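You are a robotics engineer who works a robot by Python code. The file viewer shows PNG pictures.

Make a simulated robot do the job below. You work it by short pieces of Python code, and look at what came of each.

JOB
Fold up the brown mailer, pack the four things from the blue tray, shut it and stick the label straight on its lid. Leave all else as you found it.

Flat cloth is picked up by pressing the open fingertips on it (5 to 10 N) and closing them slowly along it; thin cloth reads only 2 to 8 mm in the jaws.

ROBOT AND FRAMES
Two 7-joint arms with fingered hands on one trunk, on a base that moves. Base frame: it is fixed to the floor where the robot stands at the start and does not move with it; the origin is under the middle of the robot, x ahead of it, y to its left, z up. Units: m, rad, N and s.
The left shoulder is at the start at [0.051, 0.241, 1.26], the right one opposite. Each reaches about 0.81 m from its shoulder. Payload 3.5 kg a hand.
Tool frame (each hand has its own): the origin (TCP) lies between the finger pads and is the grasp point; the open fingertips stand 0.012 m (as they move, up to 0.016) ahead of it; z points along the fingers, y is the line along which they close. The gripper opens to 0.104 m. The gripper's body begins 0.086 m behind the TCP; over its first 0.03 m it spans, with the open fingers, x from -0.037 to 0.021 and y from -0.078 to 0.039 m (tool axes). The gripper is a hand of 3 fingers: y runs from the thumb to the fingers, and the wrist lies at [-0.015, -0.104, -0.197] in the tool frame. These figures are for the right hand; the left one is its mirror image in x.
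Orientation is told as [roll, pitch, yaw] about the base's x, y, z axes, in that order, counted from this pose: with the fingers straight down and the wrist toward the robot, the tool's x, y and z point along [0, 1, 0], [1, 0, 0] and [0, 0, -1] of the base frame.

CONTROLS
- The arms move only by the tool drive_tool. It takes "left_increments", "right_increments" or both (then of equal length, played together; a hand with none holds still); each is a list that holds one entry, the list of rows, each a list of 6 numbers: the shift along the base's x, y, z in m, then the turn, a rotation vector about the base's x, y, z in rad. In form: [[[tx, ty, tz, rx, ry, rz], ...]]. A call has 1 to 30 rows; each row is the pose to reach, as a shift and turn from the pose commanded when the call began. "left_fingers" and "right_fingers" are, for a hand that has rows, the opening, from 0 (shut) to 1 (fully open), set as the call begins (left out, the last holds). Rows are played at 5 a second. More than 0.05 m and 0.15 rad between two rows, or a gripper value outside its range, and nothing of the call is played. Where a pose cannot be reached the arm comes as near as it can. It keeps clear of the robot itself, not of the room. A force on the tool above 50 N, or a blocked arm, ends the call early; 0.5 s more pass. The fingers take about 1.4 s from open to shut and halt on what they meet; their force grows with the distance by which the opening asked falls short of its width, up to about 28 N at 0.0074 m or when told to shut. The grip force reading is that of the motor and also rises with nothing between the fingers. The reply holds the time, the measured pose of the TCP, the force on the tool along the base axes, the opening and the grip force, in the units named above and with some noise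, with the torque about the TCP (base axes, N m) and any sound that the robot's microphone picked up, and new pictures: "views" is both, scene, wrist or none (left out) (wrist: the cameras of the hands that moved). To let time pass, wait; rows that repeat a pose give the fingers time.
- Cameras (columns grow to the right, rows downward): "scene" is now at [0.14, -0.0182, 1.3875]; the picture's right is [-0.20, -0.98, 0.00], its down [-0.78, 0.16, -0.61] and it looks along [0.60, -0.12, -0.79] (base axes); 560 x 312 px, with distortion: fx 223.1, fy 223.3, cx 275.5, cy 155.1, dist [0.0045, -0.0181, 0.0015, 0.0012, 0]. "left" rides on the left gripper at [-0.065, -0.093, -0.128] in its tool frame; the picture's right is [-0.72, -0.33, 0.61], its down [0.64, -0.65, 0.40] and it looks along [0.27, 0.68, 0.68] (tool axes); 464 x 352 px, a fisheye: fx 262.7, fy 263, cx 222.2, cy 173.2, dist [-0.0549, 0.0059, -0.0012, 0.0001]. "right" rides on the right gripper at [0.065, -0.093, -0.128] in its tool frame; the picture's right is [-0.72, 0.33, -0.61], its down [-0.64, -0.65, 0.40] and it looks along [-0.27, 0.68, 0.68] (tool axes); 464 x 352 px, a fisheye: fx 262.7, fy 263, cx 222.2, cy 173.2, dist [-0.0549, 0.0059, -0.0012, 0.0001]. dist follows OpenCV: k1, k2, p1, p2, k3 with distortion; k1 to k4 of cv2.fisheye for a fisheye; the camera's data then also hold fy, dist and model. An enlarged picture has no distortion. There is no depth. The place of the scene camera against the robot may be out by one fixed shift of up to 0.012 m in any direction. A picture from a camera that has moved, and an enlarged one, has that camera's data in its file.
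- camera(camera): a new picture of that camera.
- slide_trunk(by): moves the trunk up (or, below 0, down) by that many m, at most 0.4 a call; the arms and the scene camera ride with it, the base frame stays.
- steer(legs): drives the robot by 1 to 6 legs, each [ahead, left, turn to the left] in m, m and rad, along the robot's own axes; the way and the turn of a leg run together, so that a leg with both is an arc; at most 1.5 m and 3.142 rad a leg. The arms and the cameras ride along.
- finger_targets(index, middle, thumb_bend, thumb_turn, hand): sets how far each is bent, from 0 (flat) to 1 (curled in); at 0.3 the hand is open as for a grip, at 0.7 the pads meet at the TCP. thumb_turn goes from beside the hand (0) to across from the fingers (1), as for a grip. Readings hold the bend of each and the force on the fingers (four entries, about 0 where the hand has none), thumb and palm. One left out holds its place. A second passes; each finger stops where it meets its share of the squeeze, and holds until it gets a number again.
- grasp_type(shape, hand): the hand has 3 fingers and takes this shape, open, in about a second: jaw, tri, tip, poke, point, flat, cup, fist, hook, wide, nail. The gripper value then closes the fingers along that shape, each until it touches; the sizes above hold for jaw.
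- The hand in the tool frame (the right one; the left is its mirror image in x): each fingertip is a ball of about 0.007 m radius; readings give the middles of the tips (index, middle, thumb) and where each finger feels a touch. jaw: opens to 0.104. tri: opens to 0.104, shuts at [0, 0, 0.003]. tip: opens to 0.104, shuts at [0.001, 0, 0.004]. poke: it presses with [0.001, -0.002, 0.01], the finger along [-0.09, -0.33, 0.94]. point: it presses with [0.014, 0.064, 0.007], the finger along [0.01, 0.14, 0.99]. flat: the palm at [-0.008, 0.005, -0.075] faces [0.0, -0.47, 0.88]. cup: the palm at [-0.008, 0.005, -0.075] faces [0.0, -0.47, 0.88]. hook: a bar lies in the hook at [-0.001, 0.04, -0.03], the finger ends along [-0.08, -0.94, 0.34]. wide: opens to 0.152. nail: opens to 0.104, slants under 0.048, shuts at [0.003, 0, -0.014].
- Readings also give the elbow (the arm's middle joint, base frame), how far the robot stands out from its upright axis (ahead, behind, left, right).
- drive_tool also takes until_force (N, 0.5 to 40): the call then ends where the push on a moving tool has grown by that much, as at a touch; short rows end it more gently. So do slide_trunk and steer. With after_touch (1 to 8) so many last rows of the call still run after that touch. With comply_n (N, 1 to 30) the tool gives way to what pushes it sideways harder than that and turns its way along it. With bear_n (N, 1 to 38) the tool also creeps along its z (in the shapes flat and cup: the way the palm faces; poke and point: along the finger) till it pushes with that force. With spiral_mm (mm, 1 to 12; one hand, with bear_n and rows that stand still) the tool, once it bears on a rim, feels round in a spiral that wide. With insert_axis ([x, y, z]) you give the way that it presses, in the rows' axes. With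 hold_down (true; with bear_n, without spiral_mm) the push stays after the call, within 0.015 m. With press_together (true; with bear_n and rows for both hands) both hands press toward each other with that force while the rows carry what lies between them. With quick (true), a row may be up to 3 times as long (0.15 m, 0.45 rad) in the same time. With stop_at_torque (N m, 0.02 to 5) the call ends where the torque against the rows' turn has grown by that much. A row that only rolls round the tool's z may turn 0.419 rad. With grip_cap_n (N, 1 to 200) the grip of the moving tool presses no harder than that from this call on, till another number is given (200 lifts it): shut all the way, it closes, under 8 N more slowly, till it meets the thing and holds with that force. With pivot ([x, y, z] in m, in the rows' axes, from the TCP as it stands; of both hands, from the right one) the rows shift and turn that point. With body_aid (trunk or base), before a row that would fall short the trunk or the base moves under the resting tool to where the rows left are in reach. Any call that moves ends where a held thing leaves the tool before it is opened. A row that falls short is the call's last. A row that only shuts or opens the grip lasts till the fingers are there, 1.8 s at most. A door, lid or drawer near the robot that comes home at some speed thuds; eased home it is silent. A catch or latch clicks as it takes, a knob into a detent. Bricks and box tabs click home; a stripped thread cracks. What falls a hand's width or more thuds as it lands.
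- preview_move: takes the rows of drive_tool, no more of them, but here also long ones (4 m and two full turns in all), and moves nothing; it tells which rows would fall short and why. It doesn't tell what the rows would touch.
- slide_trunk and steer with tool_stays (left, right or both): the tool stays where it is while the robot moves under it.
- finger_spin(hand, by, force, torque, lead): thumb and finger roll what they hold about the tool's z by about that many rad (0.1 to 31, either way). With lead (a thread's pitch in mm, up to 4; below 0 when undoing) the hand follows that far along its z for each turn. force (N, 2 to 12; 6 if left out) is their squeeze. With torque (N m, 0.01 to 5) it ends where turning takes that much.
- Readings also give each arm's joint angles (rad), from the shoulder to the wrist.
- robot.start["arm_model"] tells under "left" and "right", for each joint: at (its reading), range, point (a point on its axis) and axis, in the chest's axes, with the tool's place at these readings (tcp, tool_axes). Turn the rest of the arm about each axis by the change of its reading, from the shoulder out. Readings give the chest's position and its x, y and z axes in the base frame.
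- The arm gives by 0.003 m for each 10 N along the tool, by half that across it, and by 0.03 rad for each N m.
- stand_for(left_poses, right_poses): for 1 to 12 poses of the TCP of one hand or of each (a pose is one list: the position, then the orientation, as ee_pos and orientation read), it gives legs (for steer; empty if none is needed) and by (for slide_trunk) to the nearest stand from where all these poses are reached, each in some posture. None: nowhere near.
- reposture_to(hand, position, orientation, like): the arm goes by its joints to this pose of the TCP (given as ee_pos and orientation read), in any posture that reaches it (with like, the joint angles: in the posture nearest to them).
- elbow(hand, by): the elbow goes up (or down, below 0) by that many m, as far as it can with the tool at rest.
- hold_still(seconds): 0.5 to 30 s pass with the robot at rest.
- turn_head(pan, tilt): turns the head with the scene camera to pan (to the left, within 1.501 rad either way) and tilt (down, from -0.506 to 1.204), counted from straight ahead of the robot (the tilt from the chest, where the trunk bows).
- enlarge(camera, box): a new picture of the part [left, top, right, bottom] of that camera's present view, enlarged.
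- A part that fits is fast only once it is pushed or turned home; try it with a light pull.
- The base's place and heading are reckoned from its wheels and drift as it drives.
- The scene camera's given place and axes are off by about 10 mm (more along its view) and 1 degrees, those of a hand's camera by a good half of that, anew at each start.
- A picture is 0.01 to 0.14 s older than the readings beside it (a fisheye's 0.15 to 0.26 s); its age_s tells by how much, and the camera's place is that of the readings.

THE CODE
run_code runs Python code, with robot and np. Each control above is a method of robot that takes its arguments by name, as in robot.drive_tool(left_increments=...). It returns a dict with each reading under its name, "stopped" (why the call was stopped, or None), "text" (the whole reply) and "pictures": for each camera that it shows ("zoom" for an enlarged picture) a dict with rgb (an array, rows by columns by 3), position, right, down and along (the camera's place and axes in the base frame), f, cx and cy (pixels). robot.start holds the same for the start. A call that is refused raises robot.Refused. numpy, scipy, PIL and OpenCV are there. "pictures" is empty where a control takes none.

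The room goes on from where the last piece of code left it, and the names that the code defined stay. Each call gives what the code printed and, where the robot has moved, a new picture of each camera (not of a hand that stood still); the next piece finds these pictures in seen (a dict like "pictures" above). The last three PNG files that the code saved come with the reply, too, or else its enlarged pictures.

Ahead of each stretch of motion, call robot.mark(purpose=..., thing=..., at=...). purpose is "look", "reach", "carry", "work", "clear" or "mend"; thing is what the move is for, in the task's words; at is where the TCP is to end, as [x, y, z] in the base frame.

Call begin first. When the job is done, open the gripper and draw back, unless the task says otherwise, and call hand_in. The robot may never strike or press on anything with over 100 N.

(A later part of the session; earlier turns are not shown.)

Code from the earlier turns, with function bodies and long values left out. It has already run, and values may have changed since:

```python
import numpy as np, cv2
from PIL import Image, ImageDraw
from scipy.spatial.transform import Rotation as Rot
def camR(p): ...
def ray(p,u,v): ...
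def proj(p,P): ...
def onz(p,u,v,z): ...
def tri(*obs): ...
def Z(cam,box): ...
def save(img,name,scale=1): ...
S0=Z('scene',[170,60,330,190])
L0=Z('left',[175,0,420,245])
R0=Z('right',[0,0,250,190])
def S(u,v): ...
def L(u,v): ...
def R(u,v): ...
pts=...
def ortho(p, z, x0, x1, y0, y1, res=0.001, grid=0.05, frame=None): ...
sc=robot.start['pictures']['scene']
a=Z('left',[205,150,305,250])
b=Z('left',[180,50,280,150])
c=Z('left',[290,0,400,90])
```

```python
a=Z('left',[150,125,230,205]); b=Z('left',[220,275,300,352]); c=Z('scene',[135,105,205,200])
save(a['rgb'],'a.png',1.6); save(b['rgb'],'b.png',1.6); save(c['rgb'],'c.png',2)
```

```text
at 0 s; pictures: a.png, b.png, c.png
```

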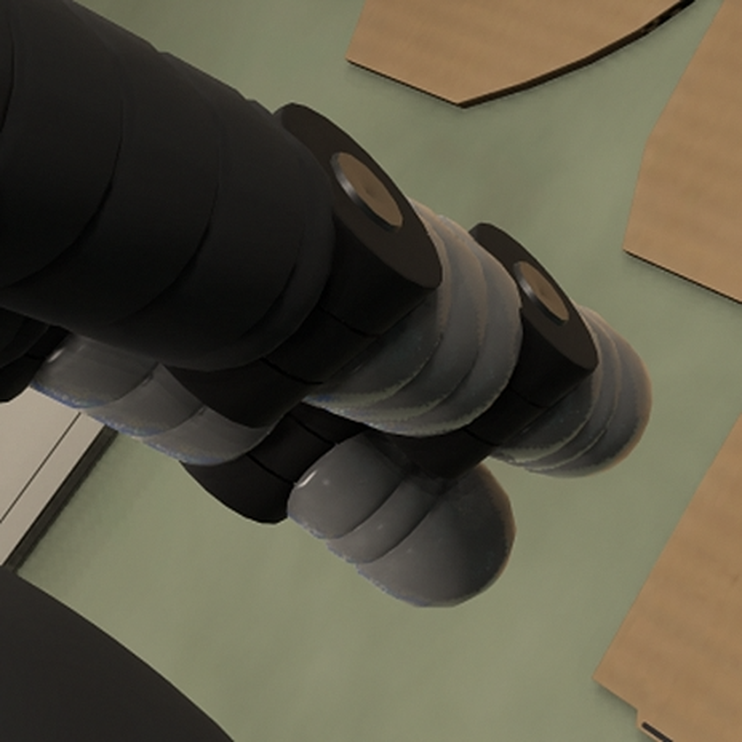

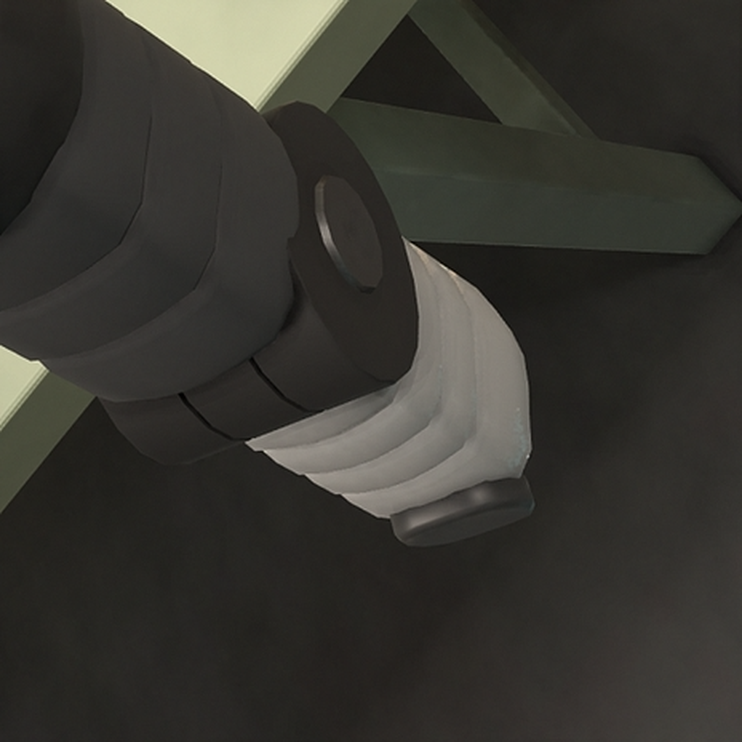

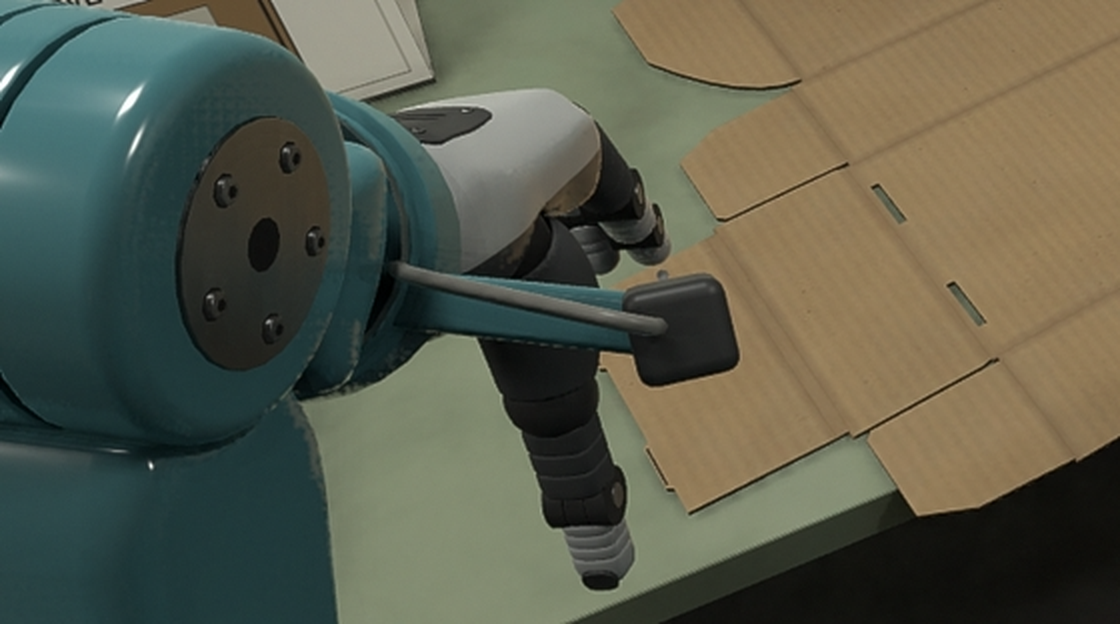

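```python
CORR={'scene':np.zeros(6),'left':np.zeros(6),'right':np.zeros(6)}
def fix(p,cam,c=None):
    c=CORR[cam] if c is None else c
    q=dict(p); R0_=camR(p.get('raw',p)); pos=np.array(p.get('raw',p)['position'],float)
    U,_,Vt=np.linalg.svd(R0_); R0_=U@Vt
    R1=Rot.from_rotvec(c[3:]).as_matrix().T@R0_
    q['raw']={k:p.get('raw',p)[k] for k in ('position','right','down','along')}
    q['position']=pos+R0_.T@c[:3]; q['right'],q['down'],q['along']=R1; q['cam']=cam
    return q
def C(cam): return fix(robot.camera(camera=cam)['pictures'][cam],cam)
def Z(cam,box): return fix(robot.enlarge(camera=cam,box=[int(round(b)) for b in box])['pictures']['zoom'],cam)
def gridpts(z,x0,x1,y0,y1,res,frame):
    xs=x1-res*np.arange(int(round((x1-x0)/res))); ys=y1-res*np.arange(int(round((y1-y0)/res)))
    X,Y=np.meshgrid(xs,ys,indexing='ij')
    if frame is not None:
        o,a=frame; c,s=np.cos(a),np.sin(a); X,Y=o[0]+c*X-s*Y,o[1]+s*X+c*Y
    return np.stack([X.ravel(),Y.ravel(),np.full(X.size,z)],1),X.shape
def tiles(cam,P,size=(110,62)):
    full=C(cam); H,W=full['rgb'].shape[:2]
    if cam!='scene': size=(90,90)
    uv=proj(full,P); ok=(uv[:,0]>=0)&(uv[:,0]<W)&(uv[:,1]>=0)&(uv[:,1]<H)&(((P-full['position'])@full['along'])>0)
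    uv=uv[ok]; out=[]
    if not len(uv): return [full]
    lo=uv.min(0); hi=uv.max(0)
    for u in np.arange(lo[0],hi[0],size[0]-6):
        for v in np.arange(lo[1],hi[1],size[1]-6):
            if ((uv[:,0]>u)&(uv[:,0]<u+size[0])&(uv[:,1]>v)&(uv[:,1]<v+size[1])).any():
                uu=min(u,W-size[0]); vv=min(v,H-size[1])
                out.append(Z(cam,[uu,vv,uu+size[0],vv+size[1]]))
    return [full]+out
def mosaic(T,z,x0,x1,y0,y1,res=0.0006,frame=None,grid=0.05,refix=True):
    P,sh=gridpts(z,x0,x1,y0,y1,res,frame); out=np.zeros(sh+(3,),np.uint8)
    for p in T:
        if refix: p=fix(p,p['cam'])
        uv=proj(p,P).astype(np.float32); H,W=p['rgb'].shape[:2]
        ok=((uv[:,0]>=1)&(uv[:,0]<W-2)&(uv[:,1]>=1)&(uv[:,1]<H-2)&(((P-p['position'])@p['along'])>0)).reshape(sh)
        m=cv2.remap(np.ascontiguousarray(p['rgb']),uv[:,0].reshape(sh),uv[:,1].reshape(sh),cv2.INTER_CUBIC)
        out[ok]=m[ok]
    im=Image.fromarray(out); d=ImageDraw.Draw(im,'RGBA')
    if grid:
        for gx in np.arange(np.ceil(x0/grid)*grid,x1,grid):
            r=(x1-gx)/res; d.line([(0,r),(im.width,r)],fill=(0,255,255,45)); d.text((2,r-10),'%.2f'%gx,fill=(255,255,0,255))
        for gy in np.arange(np.ceil(y0/grid)*grid,y1,grid):
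            c=(y1-gy)/res; d.line([(c,0),(c,im.height)],fill=(0,255,255,45)); d.text((c+2,2),'%.2f'%gy,fill=(255,255,0,255))
    return np.array(im)
FR=((0.70,-0.06),np.radians(24))
P,_=gridpts(0.80,-0.2,0.45,-0.32,0.32,0.02,FR)
T0={c:tiles(c,P) for c in ('scene','left','right')}
print({c:len(t) for c,t in T0.items()})
for c,n in zip(T0,'abc'): save(mosaic(T0[c],0.80,-0.2,0.45,-0.32,0.32,0.0006,FR),n+'.png')
```

```text
{'scene': 8, 'left': 14, 'right': 11}
at 0 s; pictures: a.png, b.png, c.png
```

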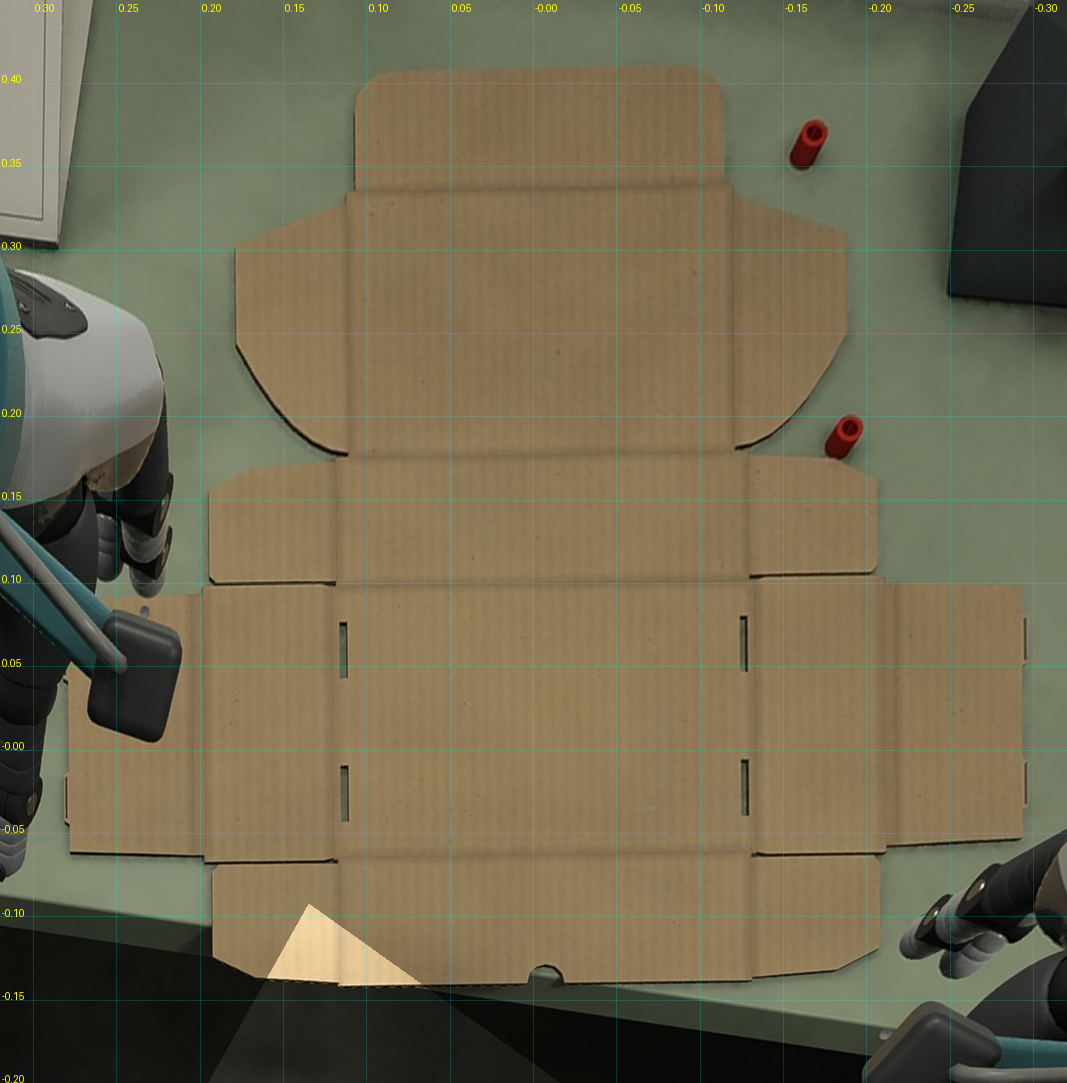

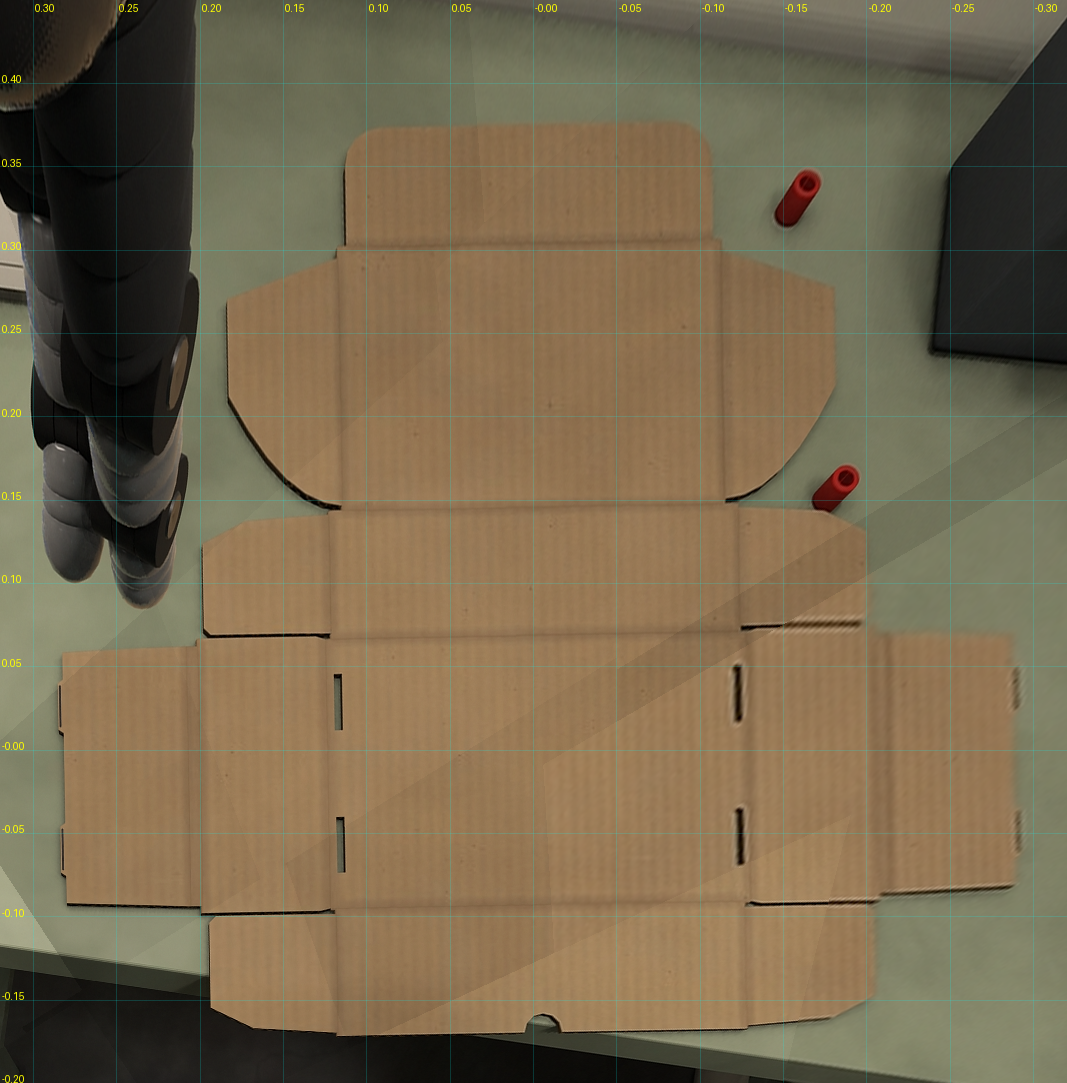

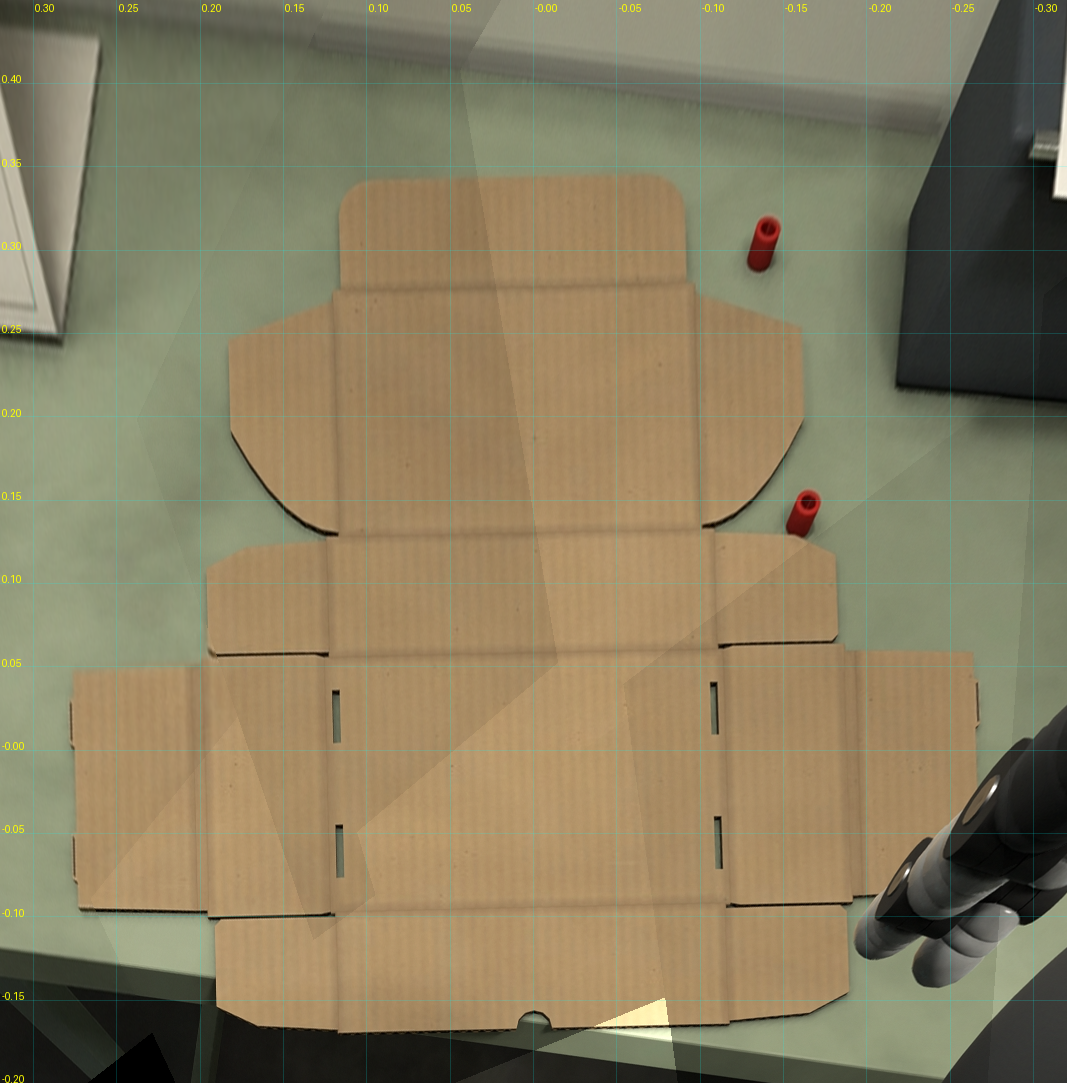

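```python
RB=np.array([[0,1,0],[1,0,0],[0,0,-1.]]).T   # columns: tool axes at zero orientation
def R_of(o): return Rot.from_euler('xyz',o).as_matrix()@RB
def o_of(R): return Rot.from_matrix(R@RB.T).as_euler('xyz')
st=robot.start
def tips(h,s=None):
    s=s or st
    return np.array(s[h+'_ee_pos'])+np.array(s[h+'_fingertips'])@R_of(s[h+'_orientation']).T
def tipzoom(cam,Pw,half=22,r=0.007,n=300):
    full=C(cam); uv=proj(full,Pw)[0]; H,W=full['rgb'].shape[:2]
    u=np.clip(uv[0],half,W-half); v=np.clip(uv[1],half,H-half)
    z=Z(cam,[u-half,v-half,u+half,v+half]); return z
def drawpts(z,Ps,r=0.007,scale=1,col=(255,0,0)):
    im=Image.fromarray(z['rgb']).resize((int(z['rgb'].shape[1]*scale),int(z['rgb'].shape[0]*scale)),Image.LANCZOS); d=ImageDraw.Draw(im)
    for Pw in np.atleast_2d(Ps):
        dv=Pw-z['position']; 
        if dv@z['along']<=0: continue
        dv/=np.linalg.norm(dv); e1=np.cross(dv,[0.3,0.5,0.8]); e1/=np.linalg.norm(e1); e2=np.cross(dv,e1)
        t=np.linspace(0,2*np.pi,33); c=(proj(z,Pw+r*(np.outer(np.cos(t),e1)+np.outer(np.sin(t),e2)))+.5)*scale-.5
        d.line([tuple(x) for x in c],fill=col); u=(proj(z,Pw)[0]+.5)*scale-.5; d.ellipse([u[0]-1,u[1]-1,u[0]+1,u[1]+1],fill=col)
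    return np.array(im)
TZ={}
rows=[]
for cam,hs in (('left',['left']),('right',['right'])):
    row=[]
    for h in hs:
        t=tips(h)
        for nm,Pw in (('f',t[:2].mean(0)),('t',t[2])):
            z=tipzoom(cam,Pw,32); TZ[cam,h,nm]=z; row.append(drawpts(z,t))
    rows.append(np.hstack(row))
save(np.vstack(rows),'a.png')
rows=[]
for h in ('left','right'):
    t=tips(h); row=[]
    for nm,Pw in (('f',t[:2].mean(0)),('t',t[2])):
        z=tipzoom('scene',Pw,14); TZ['scene',h,nm]=z; row.append(drawpts(z,t))
    rows.append(np.hstack(row))
save(np.vstack(rows),'b.png')
```

```text
at 0 s; pictures: a.png, b.png
```

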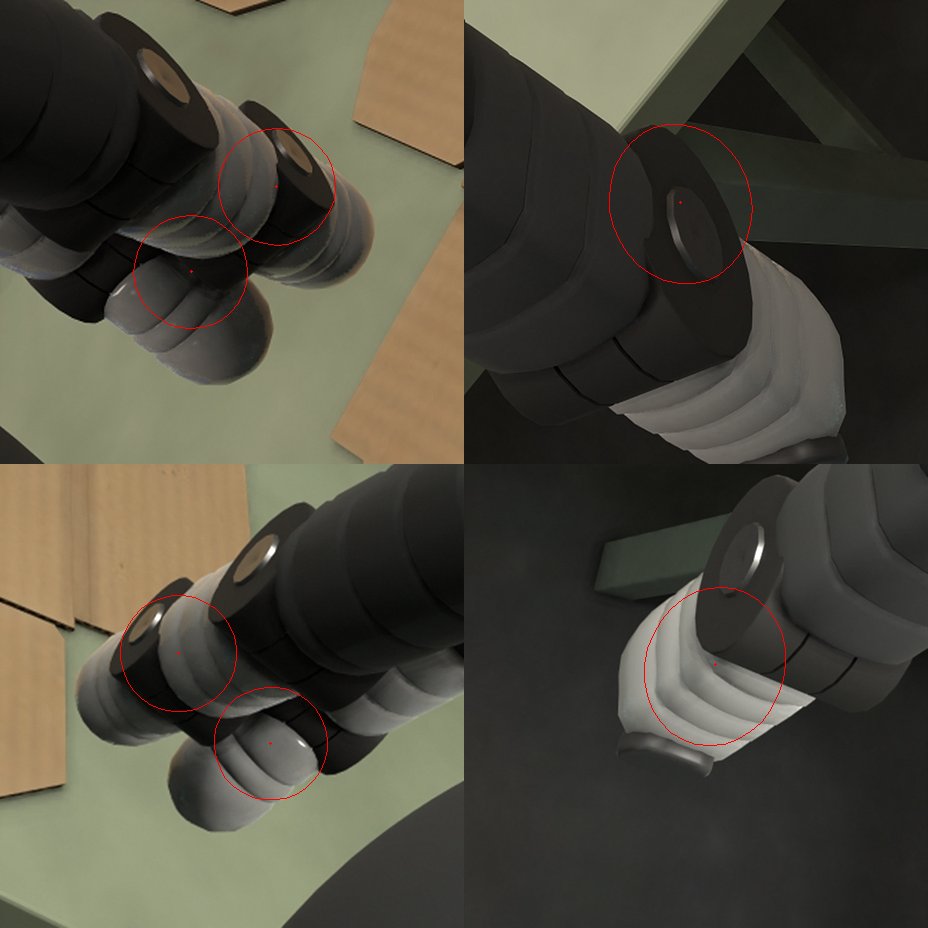

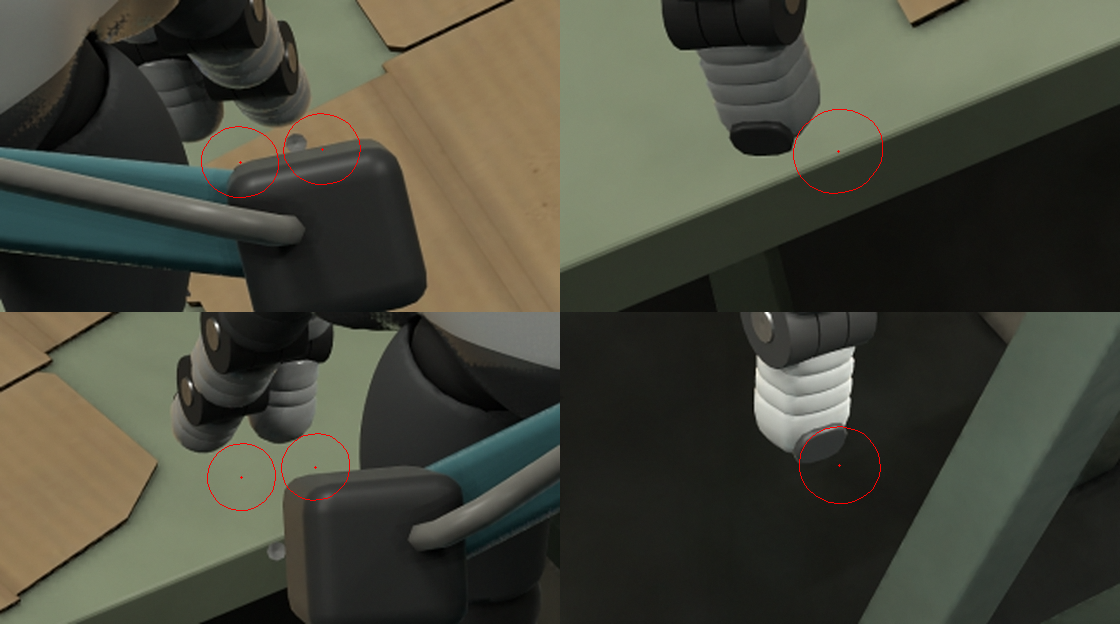

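```python
from scipy.optimize import least_squares
M={'scene':dict(LB=(343,650),LF=(344.5,793.5),RB=(743.5,643.5),RF=(745,787.5),iLF=(70,852),eLF=(213,957),wLf=(235,247),wLn=(236,344),wRf=(847,235),wRn=(846,333),lL=(346,193),lR=(732,185),no=(546,965),eRF=(879,949),iRF=(1021,837),iRB=(1022,586)),
'left':dict(LB=(338,702),LF=(340,845),RB=(738,693),RF=(740,836),iLF=(67,904),eLF=(211,1007),wLf=(227,301),wLn=(228,397),wRf=(834,288),wRn=(836,384),lL=(337,248),lR=(720,239),no=(543,1014),eRF=(875,997),iRF=(1014,885),iRB=(1012,635)),
'right':dict(LB=(336,716.5),LF=(339.5,851),RB=(714,708),RF=(718,842.5),iLF=(79,908),eLF=(217,1006),wLf=(229,340),wLn=(231,431),wRf=(801,327),wRn=(803,420),lL=(333,292),lR=(694,284),no=(534,1011),eRF=(849,993),iRB=(973,653))}
def mos2w(c,r,z,x1,y1,res,frame):
    X=x1-r*res; Y=y1-c*res; o,a=frame; cs,sn=np.cos(a),np.sin(a); return np.array([o[0]+cs*X-sn*Y,o[1]+sn*X+cs*Y,z])
# observation = (cam, raw picture, direction in camera axes)
def dcam(p,u,v):
    o,d=ray(p,u,v); return camR(p)@d
OBS=[]
for cam in M:
    p=T0[cam][0]
    for k,(c,r) in M[cam].items():
        w=mos2w(c,r,0.80,0.45,0.32,0.0006,FR); d=camR(p)@(w-p['position']); OBS.append((cam,p,d/np.linalg.norm(d),k))
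TIP=[]
for cam,h,px in (('left','left',[(318,232),(215,327),(306,385)]),('right','right',[(133,224),(224,311),(226,236)]),('scene','left',[(274,92),(187,106),(205,112)]),('scene','right',[(206,106),(282,96),(243,106)])):
    t=tips(h)
    for i in range(3):
        z=TZ[cam,h,'f' if i<2 else 't']; TIP.append((cam,z,dcam(z,*px[i]),t[i],0.001 if i<2 else 0.002))
names=list(M['scene']); cams=['scene','left','right']
def resid(x,zfix=None):
    cs={c:x[6*i:6*i+6] for i,c in enumerate(cams)}; zt=x[18]; XY=x[19:].reshape(-1,2); r=[]
    F={c:fix(T0[c][0],c,cs[c]) for c in cams}
    for cam,p,d,k in OBS:
        q=F[cam]; v=camR(q)@(np.r_[XY[names.index(k)],zt]-q['position']); r+=list((v/np.linalg.norm(v)-d)/0.001)
    for cam,z,d,Pw,s in TIP:
        q=fix(z,cam,cs[cam]); v=camR(q)@(Pw-q['position']); r+=list((v-d*np.linalg.norm(v))/s)
    for c in cams:
        r+=list(cs[c][:3]/(0.012 if c=='scene' else 0.005))+list(cs[c][3:]/(0.015 if c=='scene' else 0.01))
    if zfix is not None: r.append((zt-zfix)/0.0005)
    return np.array(r)
x0=np.r_[np.zeros(18),0.80,np.array([mos2w(*M['left'][k],0.8,0.45,0.32,0.0006,FR)[:2] for k in names]).ravel()]
sol=least_squares(resid,x0); x=sol.x
cov=np.linalg.inv(sol.jac.T@sol.jac); sd=np.sqrt(np.diag(cov))
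for i,c in enumerate(cams): print(c,x[6*i:6*i+6],sd[6*i:6*i+6]); CORR[c]=x[6*i:6*i+6].copy()
print('z',x[18],sd[18],'cost',sol.cost,len(sol.fun))
PT={k:x[19+2*i:21+2*i] for i,k in enumerate(names)}
for i,k in enumerate(names): print(k,PT[k],sd[19+2*i:21+2*i])
ctr=(PT['LB']+PT['LF']+PT['RB']+PT['RF'])/4; dv=PT['LB']+PT['LF']-PT['RB']-PT['RF']; yaw=np.arctan2(dv[1],dv[0])-np.pi/2
print(ctr,np.degrees(yaw)); FR0=(ctr,yaw); ZB=x[18]
save(mosaic(T0['scene'],ZB,-0.2,0.42,-0.32,0.32,0.0005,FR0,grid=0.02),'a.png')
```

```text
scene [ 0.013   0.0054  0.0046 -0.0112 -0.0083  0.    ] [0.0025 0.0023 0.0012 0.0042 0.0042 0.0021]
left [-0.0049 -0.0065  0.0147 -0.0027  0.0014  0.0074] [0.0009 0.0009 0.0022 0.0036 0.0038 0.0022]
right [ 0.0042 -0.0045 -0.0044 -0.      0.005   0.0117] [0.001  0.0009 0.0022 0.0034 0.0039 0.0021]
z 0.7991388975606928 0.0038966052651108396 cost 15.150726629793965 195
LB [0.6877 0.0624] [0.0043 0.0014]
LF [0.6113 0.0271] [0.0036 0.001 ]
RB [ 0.7854 -0.1506] [0.0053 0.0015]
RF [ 0.7092 -0.1859] [0.0045 0.0015]
iLF [0.5147 0.1611] [0.0028 0.0018]
eLF [0.4929 0.0583] [0.0026 0.001 ]
wLf [0.878 0.218] [0.0063 0.0031]
wLn [0.8264 0.1943] [0.0057 0.0028]
wRf [ 1.0256 -0.1063] [0.0081 0.0021]
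wRn [ 0.9736 -0.13  ] [0.0074 0.002 ]
lL [0.932  0.1709] [0.0069 0.0029]
lR [ 1.0253 -0.0337] [0.0081 0.0021]
no [ 0.5677 -0.1228] [0.0033 0.0009]
eRF [ 0.6548 -0.2967] [0.0041 0.0022]
iRF [ 0.7472 -0.3444] [0.005  0.0028]
iRB [ 0.8804 -0.284 ] [0.0064 0.0027]
[ 0.6984 -0.0617] 24.67395903618601
at 0 s; pictures: a.png
```

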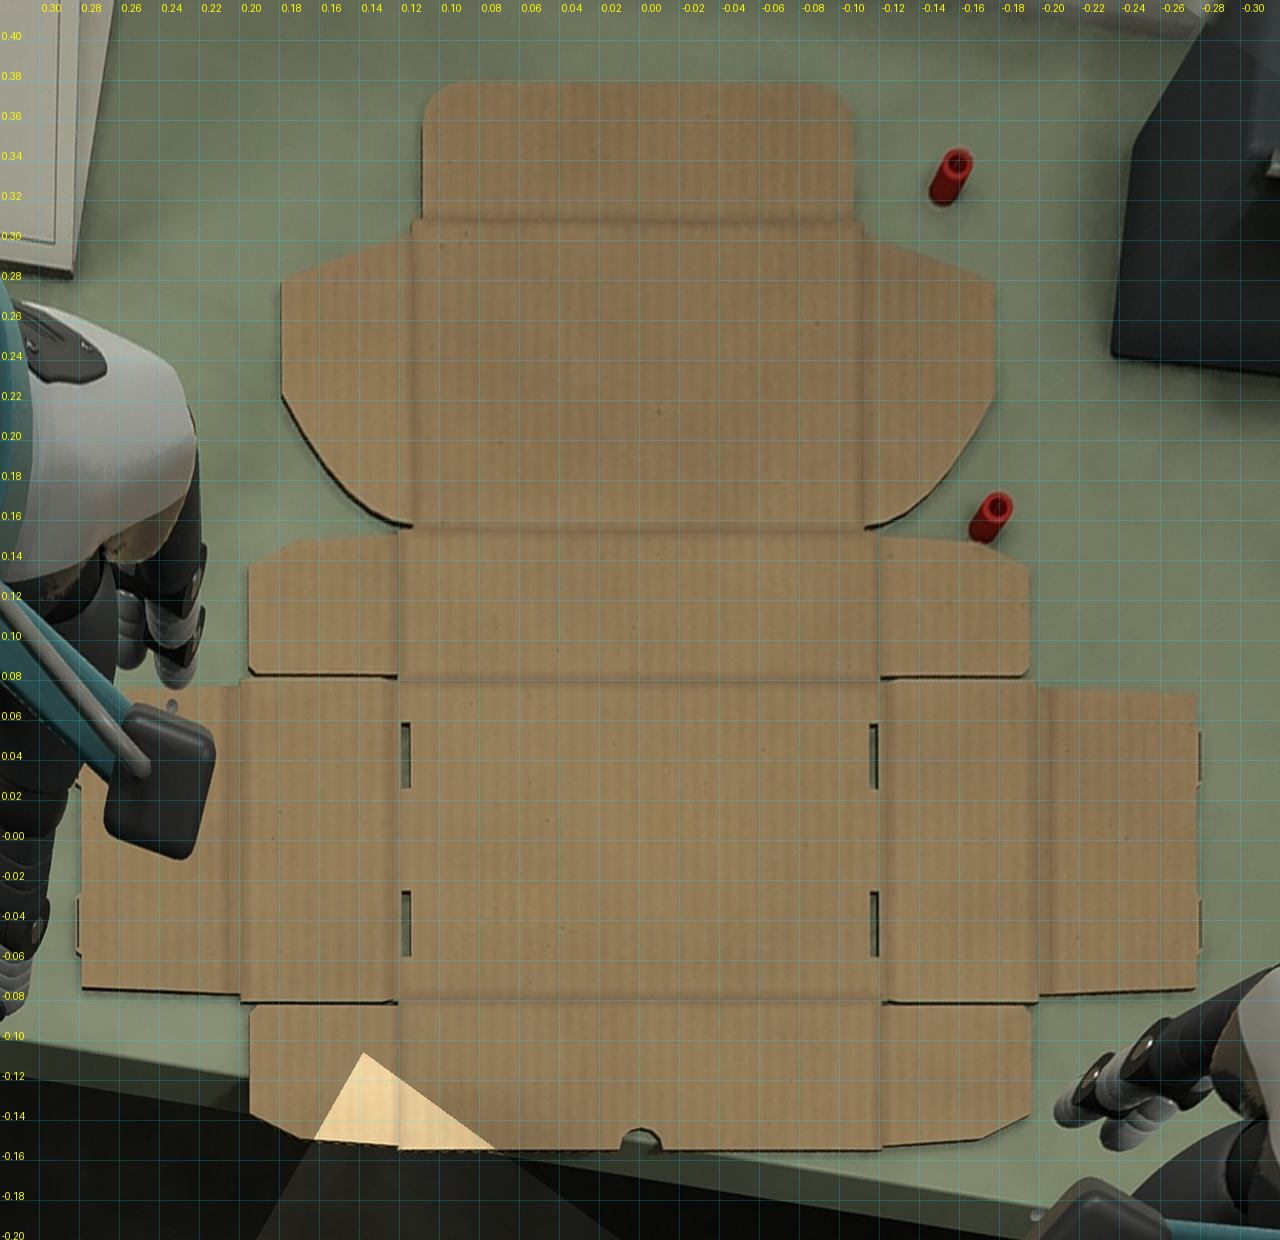

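```python
a=Z('scene',[330,60,560,312]); b=Z('right',[230,230,400,352]); c=Z('scene',[290,0,420,110])
A1,A2,A3=a,b,c
save(a['rgb'],'a.png',2); save(b['rgb'],'b.png',1.5); save(c['rgb'],'c.png',2)
def totool(P,h,s=None):
    s=s or st; return R_of(s[h+'_orientation']).T@(np.array(P)-np.array(s[h+'_ee_pos']))
f=lambda z:fix(z,z['cam'])
for nm,k,u1,u2 in (('DIP','f',(294,152),(291,60)),('PIP','f',(163,76),(255,5)),('IP','t',(230,232),(232,0))):
    X,e=tri((f(TZ['left','left',k]),*u1),(f(TZ['scene','left',k]),*u2)); print(nm,totool(X,'left'),e)
```

```text
DIP [-0.016   0.0476 -0.0163] [0.0001, 0.0001]
PIP [-0.017   0.0417 -0.0378] [0.0002, 0.0002]
IP [-0.0079 -0.0517 -0.0146] [0.0005, 0.0005]
at 0 s; pictures: a.png, b.png, c.png
```

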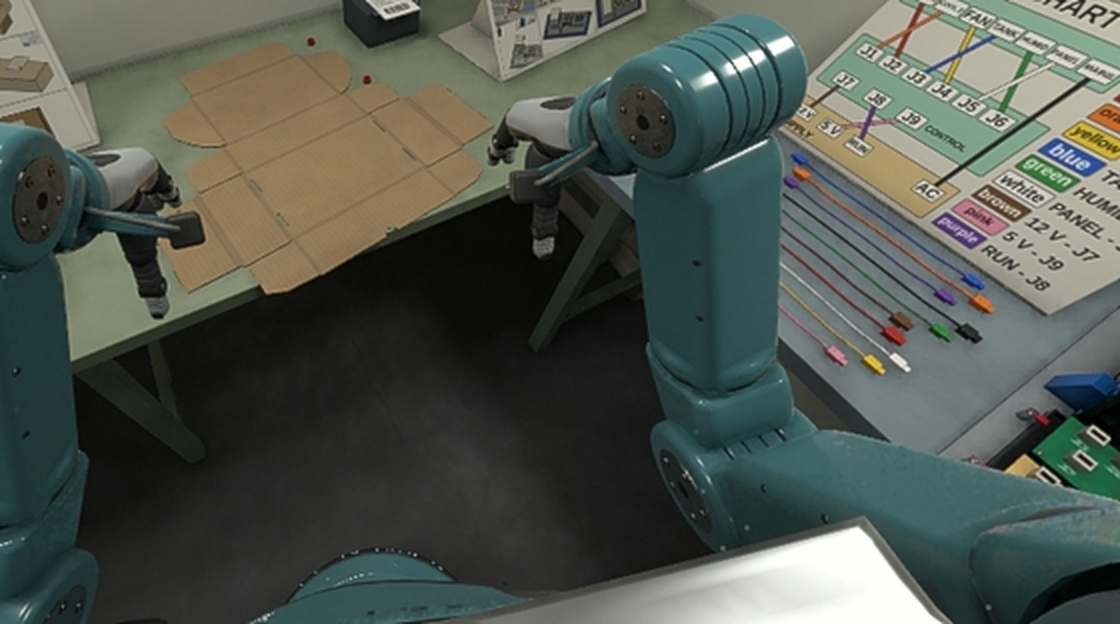

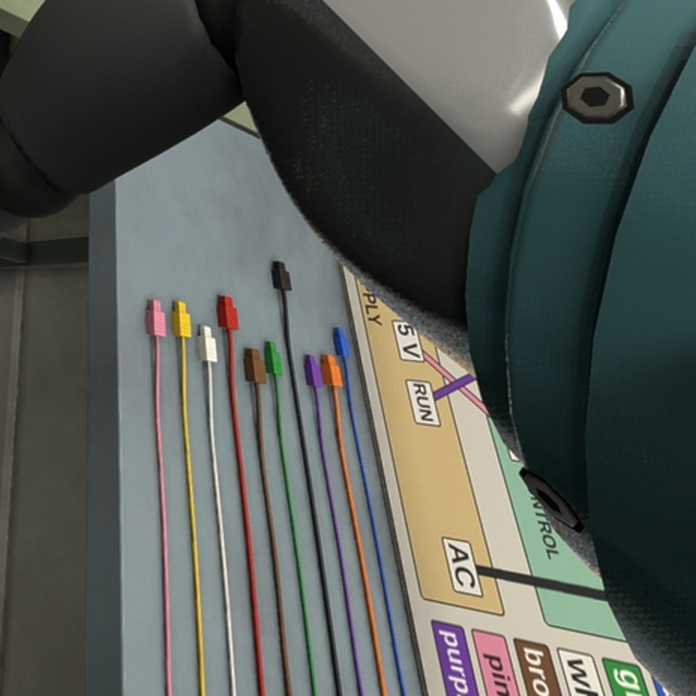

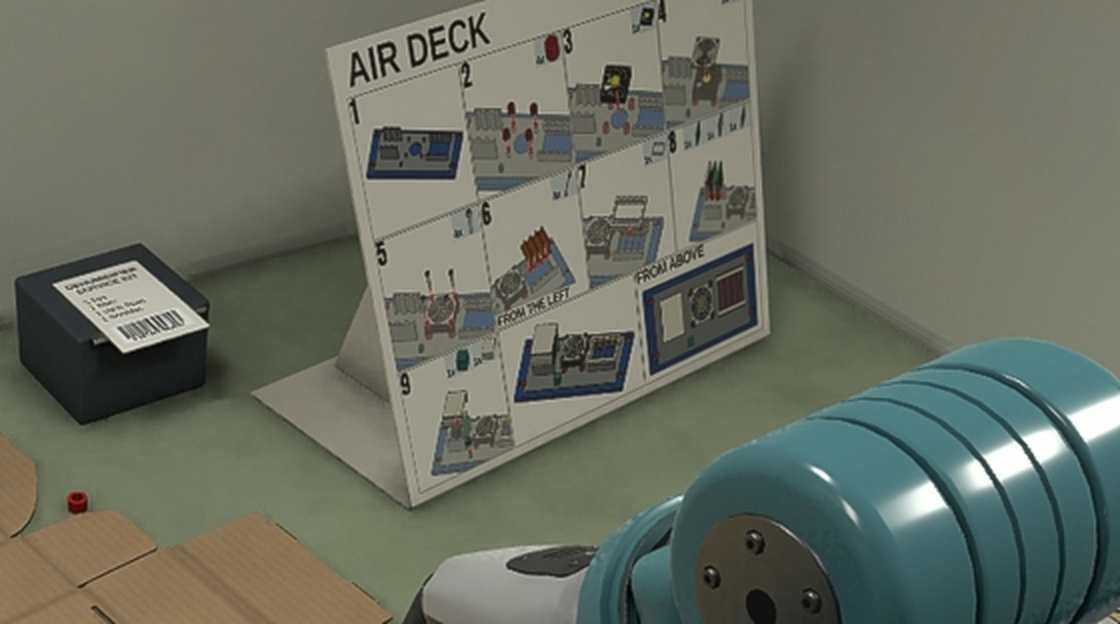

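```python
for nm,a,b in (('blue',(799,160),(341,343)),('orange',(801,174),(331,372)),('AC',(926,190),(459,563))):
    print(nm,tri((A1,a[0]/2,a[1]/2),(A2,b[0]/1.5,b[1]/1.5)))
for zt in (0.75,0.8):
  print('side table edge',zt,onz(A2,116/1.5,190/1.5,zt),onz(A2,121/1.5,690/1.5,zt),onz(A1,785/2,335/2,zt),onz(A1,915/2,440/2,zt))
def toB(P,fr=None):
    o,a=fr or FR0; P=np.array(P,float); d=P[...,:2]-o; c,s=np.cos(a),np.sin(a)
    return np.stack([c*d[...,0]+s*d[...,1],-s*d[...,0]+c*d[...,1],P[...,2]-ZB],-1)
for nm,u in (('poster FL',(413,509)),('poster FR',(770,335)),('poster BL',(251,393)),('disp FL',(82,423)),('disp FR',(205,384))):
    w=onz(A3,u[0]/2,u[1]/2,ZB-0.003); print(nm,w,toB(w))
print(robot.preview_move.__doc__, robot.stand_for.__doc__)
print([m for m in dir(robot) if not m.startswith('_')])
```

```text
blue (array([ 0.5747, -0.8048,  0.7953]), [0.0015, 0.0015])
orange (array([ 0.5439, -0.7831,  0.7973]), [0.0004, 0.0004])
AC (array([ 0.4554, -0.8919,  0.832 ]), [0.0, 0.0])
side table edge 0.75 [ 0.5875 -0.5417  0.75  ] [ 0.309  -0.6175  0.75  ] [ 0.3188 -0.6191  0.75  ] [ 0.1689 -0.6798  0.75  ]
side table edge 0.8 [ 0.5547 -0.4933  0.8   ] [ 0.311  -0.5596  0.8   ] [ 0.3043 -0.5725  0.8   ] [ 0.1663 -0.6284  0.8   ]
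poster FL [ 0.8618 -0.4013  0.7961] [ 0.0068 -0.3767 -0.003 ]
poster FR [ 1.0303 -0.7862  0.7961] [-0.0008 -0.7969 -0.003 ]
poster BL [ 1.0365 -0.3219  0.7961] [ 0.1986 -0.3776 -0.003 ]
disp FL [ 1.023  -0.1768  0.7961] [ 0.2469 -0.24   -0.003 ]
disp FR [ 1.0573 -0.2877  0.7961] [ 0.2318 -0.3552 -0.003 ]
None None
['Refused', 'start']
at 0 s; pictures: none, as the robot has not moved
```

```python
AM=robot.start['arm_model']
def fk(h,q,chest):
    m=AM[h]; R=np.eye(3); t=np.zeros(3); pts=[]; ax=[]
    for i in range(7):
        p=np.array(m['point'][i]); a=np.array(m['axis'][i]); a=a/np.linalg.norm(a)
        pts.append(R@p+t); ax.append(R@a)
        Ri=Rot.from_rotvec(a*(q[i]-m['at'][i])).as_matrix(); t=R@(p-Ri@p)+t; R=R@Ri
    cp,cR=chest
    T=np.array(m['tool_axes']).T
    return cp+cR@(R@np.array(m['tcp'])+t), cR@R@T, cp+np.array(pts)@cR.T, np.array(ax)@cR.T
def chest_of(s): return np.array(s['chest position']),np.array(s['chest axes']).T
def ik(h,p,R,chest,q0,it=60):
    q=np.array(q0,float); rg=np.array(AM[h]['range']); qn=q.copy()
    for _ in range(it):
        P,Rr,pts,ax=fk(h,q,chest)
        e=np.r_[p-P,0.2*Rot.from_matrix(R@Rr.T).as_rotvec()]
        if np.linalg.norm(e)<2e-4: break
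        J=np.vstack([np.cross(ax,P-pts).T,0.2*ax.T])
        w=np.ones(7)
        for _2 in range(3):
            Jw=J*w; dq=w*(Jw.T@np.linalg.solve(Jw@Jw.T+1e-4*np.eye(6),e))
            hit=((q<=rg[:,0]+1e-3)&(dq<0))|((q>=rg[:,1]-1e-3)&(dq>0))
            if not hit.any(): break
            w[hit]=0
        q=np.clip(q+dq*min(1,0.3/max(abs(dq).max(),1e-9)),rg[:,0],rg[:,1])
    return q,np.linalg.norm(e),pts
print(fk('left',st['left_joint angles'],chest_of(st))[:2])
def Rz(d): return Rot.from_euler('z',d,degrees=True).as_matrix()
def Ry(d): return Rot.from_euler('y',d,degrees=True).as_matrix()
def Rx(d): return Rot.from_euler('x',d,degrees=True).as_matrix()
BOX=dict(o=np.r_[FR0[0],ZB],yaw=np.degrees(FR0[1]))
def W(p): return BOX['o']+np.array(p,float)@Rz(BOX['yaw']).T
def B(p): return (np.array(p,float)-BOX['o'])@Rz(BOX['yaw'])
def HR(yaw,tilt=0,roll=0):
    # hand turn in the box frame: yaw about z; tilt>0 lowers the wrist (tips point ahead); roll about the hand's heading
    return Rz(BOX['yaw'])@Rz(yaw)@Rx(roll)@Ry(-tilt)@RB
def at(tool_pt,box_pt,R): return W(box_pt)-R@np.array(tool_pt,float)
TH=[0,-0.03,-0.012]
tests={'left':[('front0',TH,(-0.15,0.10,-0.005),HR(-30,25)),('front1',TH,(-0.05,0.10,0.06),HR(-20,0)),('backear',TH,(0.115,0.2,0.005),HR(-70,25)),('back90',TH,(0.07,0.1,0.06),HR(-70,10)),('side0',TH,(-0.03,0.28,0.005),HR(-70,25)),('sideover',TH,(0,0.13,0.05),HR(-90,0))],
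'right':[('hold',[0,0,0],(0.01,-0.05,0.01),HR(80,0)),('side0',TH,(-0.07,-0.26,0.005),HR(20,25)),('sideover',TH,(0,-0.13,0.05),HR(90,0))]}
for d,dz in ((0.50,0),(0.50,-0.08),(0.46,0),(0.46,-0.05)):
    cp,cR=chest_of(st); Rr=Rz(BOX['yaw']); base=W((-d,0.05,0)); base[2]=0
    ch=(base+Rr@(cp+[0,0,dz]),Rr@cR); print(d,dz)
    for h in tests:
        for nm,tp,bp,R in tests[h]:
            q,e,pts=ik(h,at(tp,bp,R),R,ch,st[h+'_joint angles'],200); print('  ',h,nm,'%.4f'%e,q.round(2),'elbow',B(pts[3]).round(2),'wrist',B(pts[5]).round(2))
```

```text
(array([0.425 , 0.1124, 1.0134]), array([[ 0.0011,  1.    ,  0.0002],
       [ 1.    , -0.0011,  0.0001],
       [ 0.0001,  0.0002, -1.    ]]))
0.5 0
   left front0 0.0000 [-0.13  0.27 -0.62  1.88 -0.18 -0.48  0.3 ] elbow [-0.49  0.35  0.17] wrist [-0.27  0.19  0.13]
   left front1 0.0000 [ 0.34 -0.   -0.51  1.71  0.01 -1.29  0.18] elbow [-0.35  0.28  0.18] wrist [-0.11  0.14  0.25]
   left backear 0.0378 [ 0.93  0.14 -0.43  0.39  1.63 -1.06 -1.76] elbow [-0.18  0.3   0.31] wrist [0.05 0.33 0.16]
   left back90 0.0001 [ 0.86  0.01 -0.44  0.82  1.02 -1.09 -1.1 ] elbow [-0.22  0.28  0.26] wrist [0.05 0.2  0.23]
   left side0 0.0000 [ 0.4   0.44 -0.23  1.16  1.59 -1.18 -1.53] elbow [-0.34  0.41  0.21] wrist [-0.07  0.42  0.14]
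   left sideover 0.0000 [ 0.74  0.1  -0.52  1.11  0.98 -1.4  -1.18] elbow [-0.25  0.31  0.24] wrist [0.02 0.2  0.24]
   right hold 0.0000 [ 0.68  0.2  -0.49  1.11  1.   -1.29 -1.14] elbow [-0.26 -0.24  0.23] wrist [ 0.01 -0.16  0.21]
   right side0 0.0000 [-0.11  0.61 -0.14  1.7   0.97 -0.36 -0.46] elbow [-0.47 -0.36  0.21] wrist [-0.2  -0.32  0.14]
   right sideover 0.0000 [ 0.7   0.29 -0.43  1.16  1.09 -1.48 -1.31] elbow [-0.26 -0.26  0.24] wrist [ 0.02 -0.2   0.24]
0.5 -0.08
   left front0 0.0002 [-0.11  0.29 -0.62  2.16 -0.1  -0.76  0.24] elbow [-0.48  0.36  0.09] wrist [-0.27  0.19  0.13]
   left front1 0.0000 [ 0.43 -0.05 -0.48  1.87  0.02 -1.56  0.16] elbow [-0.32  0.26  0.11] wrist [-0.11  0.14  0.25]
   left backear 0.0002 [ 1.09  0.12 -0.21  0.29  1.4  -1.19 -1.69] elbow [-0.18  0.32  0.24] wrist [0.08 0.34 0.14]
   left back90 0.0001 [ 0.87  0.02 -0.37  1.08  0.92 -1.29 -0.9 ] elbow [-0.22  0.29  0.19] wrist [0.05 0.2  0.23]
   left side0 0.0000 [ 0.37  0.45 -0.09  1.46  1.47 -1.31 -1.26] elbow [-0.35  0.42  0.13] wrist [-0.07  0.42  0.14]
   left sideover 0.0001 [ 0.78  0.1  -0.44  1.32  0.95 -1.61 -1.03] elbow [-0.24  0.31  0.17] wrist [0.02 0.2  0.24]
   right hold 0.0000 [ 0.72  0.22 -0.44  1.35  0.98 -1.49 -0.97] elbow [-0.25 -0.25  0.16] wrist [ 0.01 -0.16  0.21]
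   right side0 0.0001 [-0.14  0.49  0.11  1.97  0.86 -0.71 -0.39] elbow [-0.48 -0.34  0.12] wrist [-0.2  -0.32  0.14]
   right sideover 0.0001 [ 0.75  0.3  -0.37  1.37  1.11 -1.66 -1.14] elbow [-0.25 -0.27  0.17] wrist [ 0.01 -0.2   0.24]
0.46 0
   left front0 0.0000 [-0.25  0.29 -0.63  1.95 -0.3  -0.46  0.36] elbow [-0.48  0.36  0.18] wrist [-0.27  0.19  0.13]
   left front1 0.0000 [ 0.23  0.03 -0.54  1.85 -0.03 -1.33  0.22] elbow [-0.34  0.28  0.17] wrist [-0.11  0.14  0.25]
   left backear 0.0021 [ 0.99  0.12 -0.29  0.2   1.56 -1.11 -1.9 ] elbow [-0.16  0.32  0.3 ] wrist [0.08 0.34 0.14]
   left back90 0.0002 [ 0.7   0.09 -0.48  1.14  0.97 -1.13 -0.95] elbow [-0.21  0.3   0.23] wrist [0.05 0.2  0.23]
   left side0 0.0000 [ 0.25  0.51 -0.22  1.36  1.62 -1.13 -1.48] elbow [-0.34  0.43  0.2 ] wrist [-0.07  0.42  0.14]
   left sideover 0.0000 [ 0.61  0.16 -0.53  1.36  0.96 -1.43 -1.08] elbow [-0.24  0.32  0.21] wrist [0.02 0.2  0.24]
   right hold 0.0001 [ 0.55  0.26 -0.49  1.35  0.97 -1.31 -1.04] elbow [-0.26 -0.25  0.21] wrist [ 0.01 -0.16  0.21]
   right side0 0.0000 [-0.26  0.64 -0.1   1.81  0.94 -0.31 -0.42] elbow [-0.47 -0.37  0.22] wrist [-0.2  -0.32  0.14]
   right sideover 0.0000 [ 0.57  0.35 -0.42  1.4   1.1  -1.5  -1.21] elbow [-0.25 -0.28  0.22] wrist [ 0.02 -0.2   0.24]
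0.46 -0.05
   left front0 0.0000 [-0.24  0.32 -0.65  2.14 -0.24 -0.63  0.32] elbow [-0.48  0.37  0.13] wrist [-0.27  0.19  0.13]
   left front1 0.0001 [ 0.29 -0.   -0.53  1.97 -0.02 -1.5   0.2 ] elbow [-0.33  0.28  0.12] wrist [-0.11  0.14  0.25]
   left backear 0.0000 [ 0.8   0.2  -0.28  0.76  1.43 -1.17 -1.51] elbow [-0.19  0.34  0.2 ] wrist [0.08 0.34 0.14]
   left back90 0.0000 [ 0.72  0.08 -0.42  1.28  0.91 -1.27 -0.84] elbow [-0.21  0.3   0.18] wrist [0.05 0.2  0.23]
   left side0 0.0000 [ 0.22  0.51 -0.12  1.54  1.54 -1.21 -1.31] elbow [-0.35  0.43  0.15] wrist [-0.07  0.42  0.14]
   left sideover 0.0001 [ 0.64  0.15 -0.48  1.48  0.95 -1.57 -0.99] elbow [-0.23  0.32  0.17] wrist [0.02 0.2  0.24]
   right hold 0.0000 [ 0.57  0.27 -0.45  1.5   0.97 -1.44 -0.94] elbow [-0.25 -0.26  0.16] wrist [ 0.01 -0.16  0.21]
   right side0 0.0000 [-0.3   0.55  0.08  1.99  0.89 -0.54 -0.41] elbow [-0.48 -0.35  0.16] wrist [-0.2  -0.32  0.14]
   right sideover 0.0000 [ 0.6   0.35 -0.37  1.53  1.1  -1.62 -1.11] elbow [-0.25 -0.29  0.17] wrist [ 0.02 -0.2   0.24]
at 0 s; pictures: none, as the robot has not moved
```

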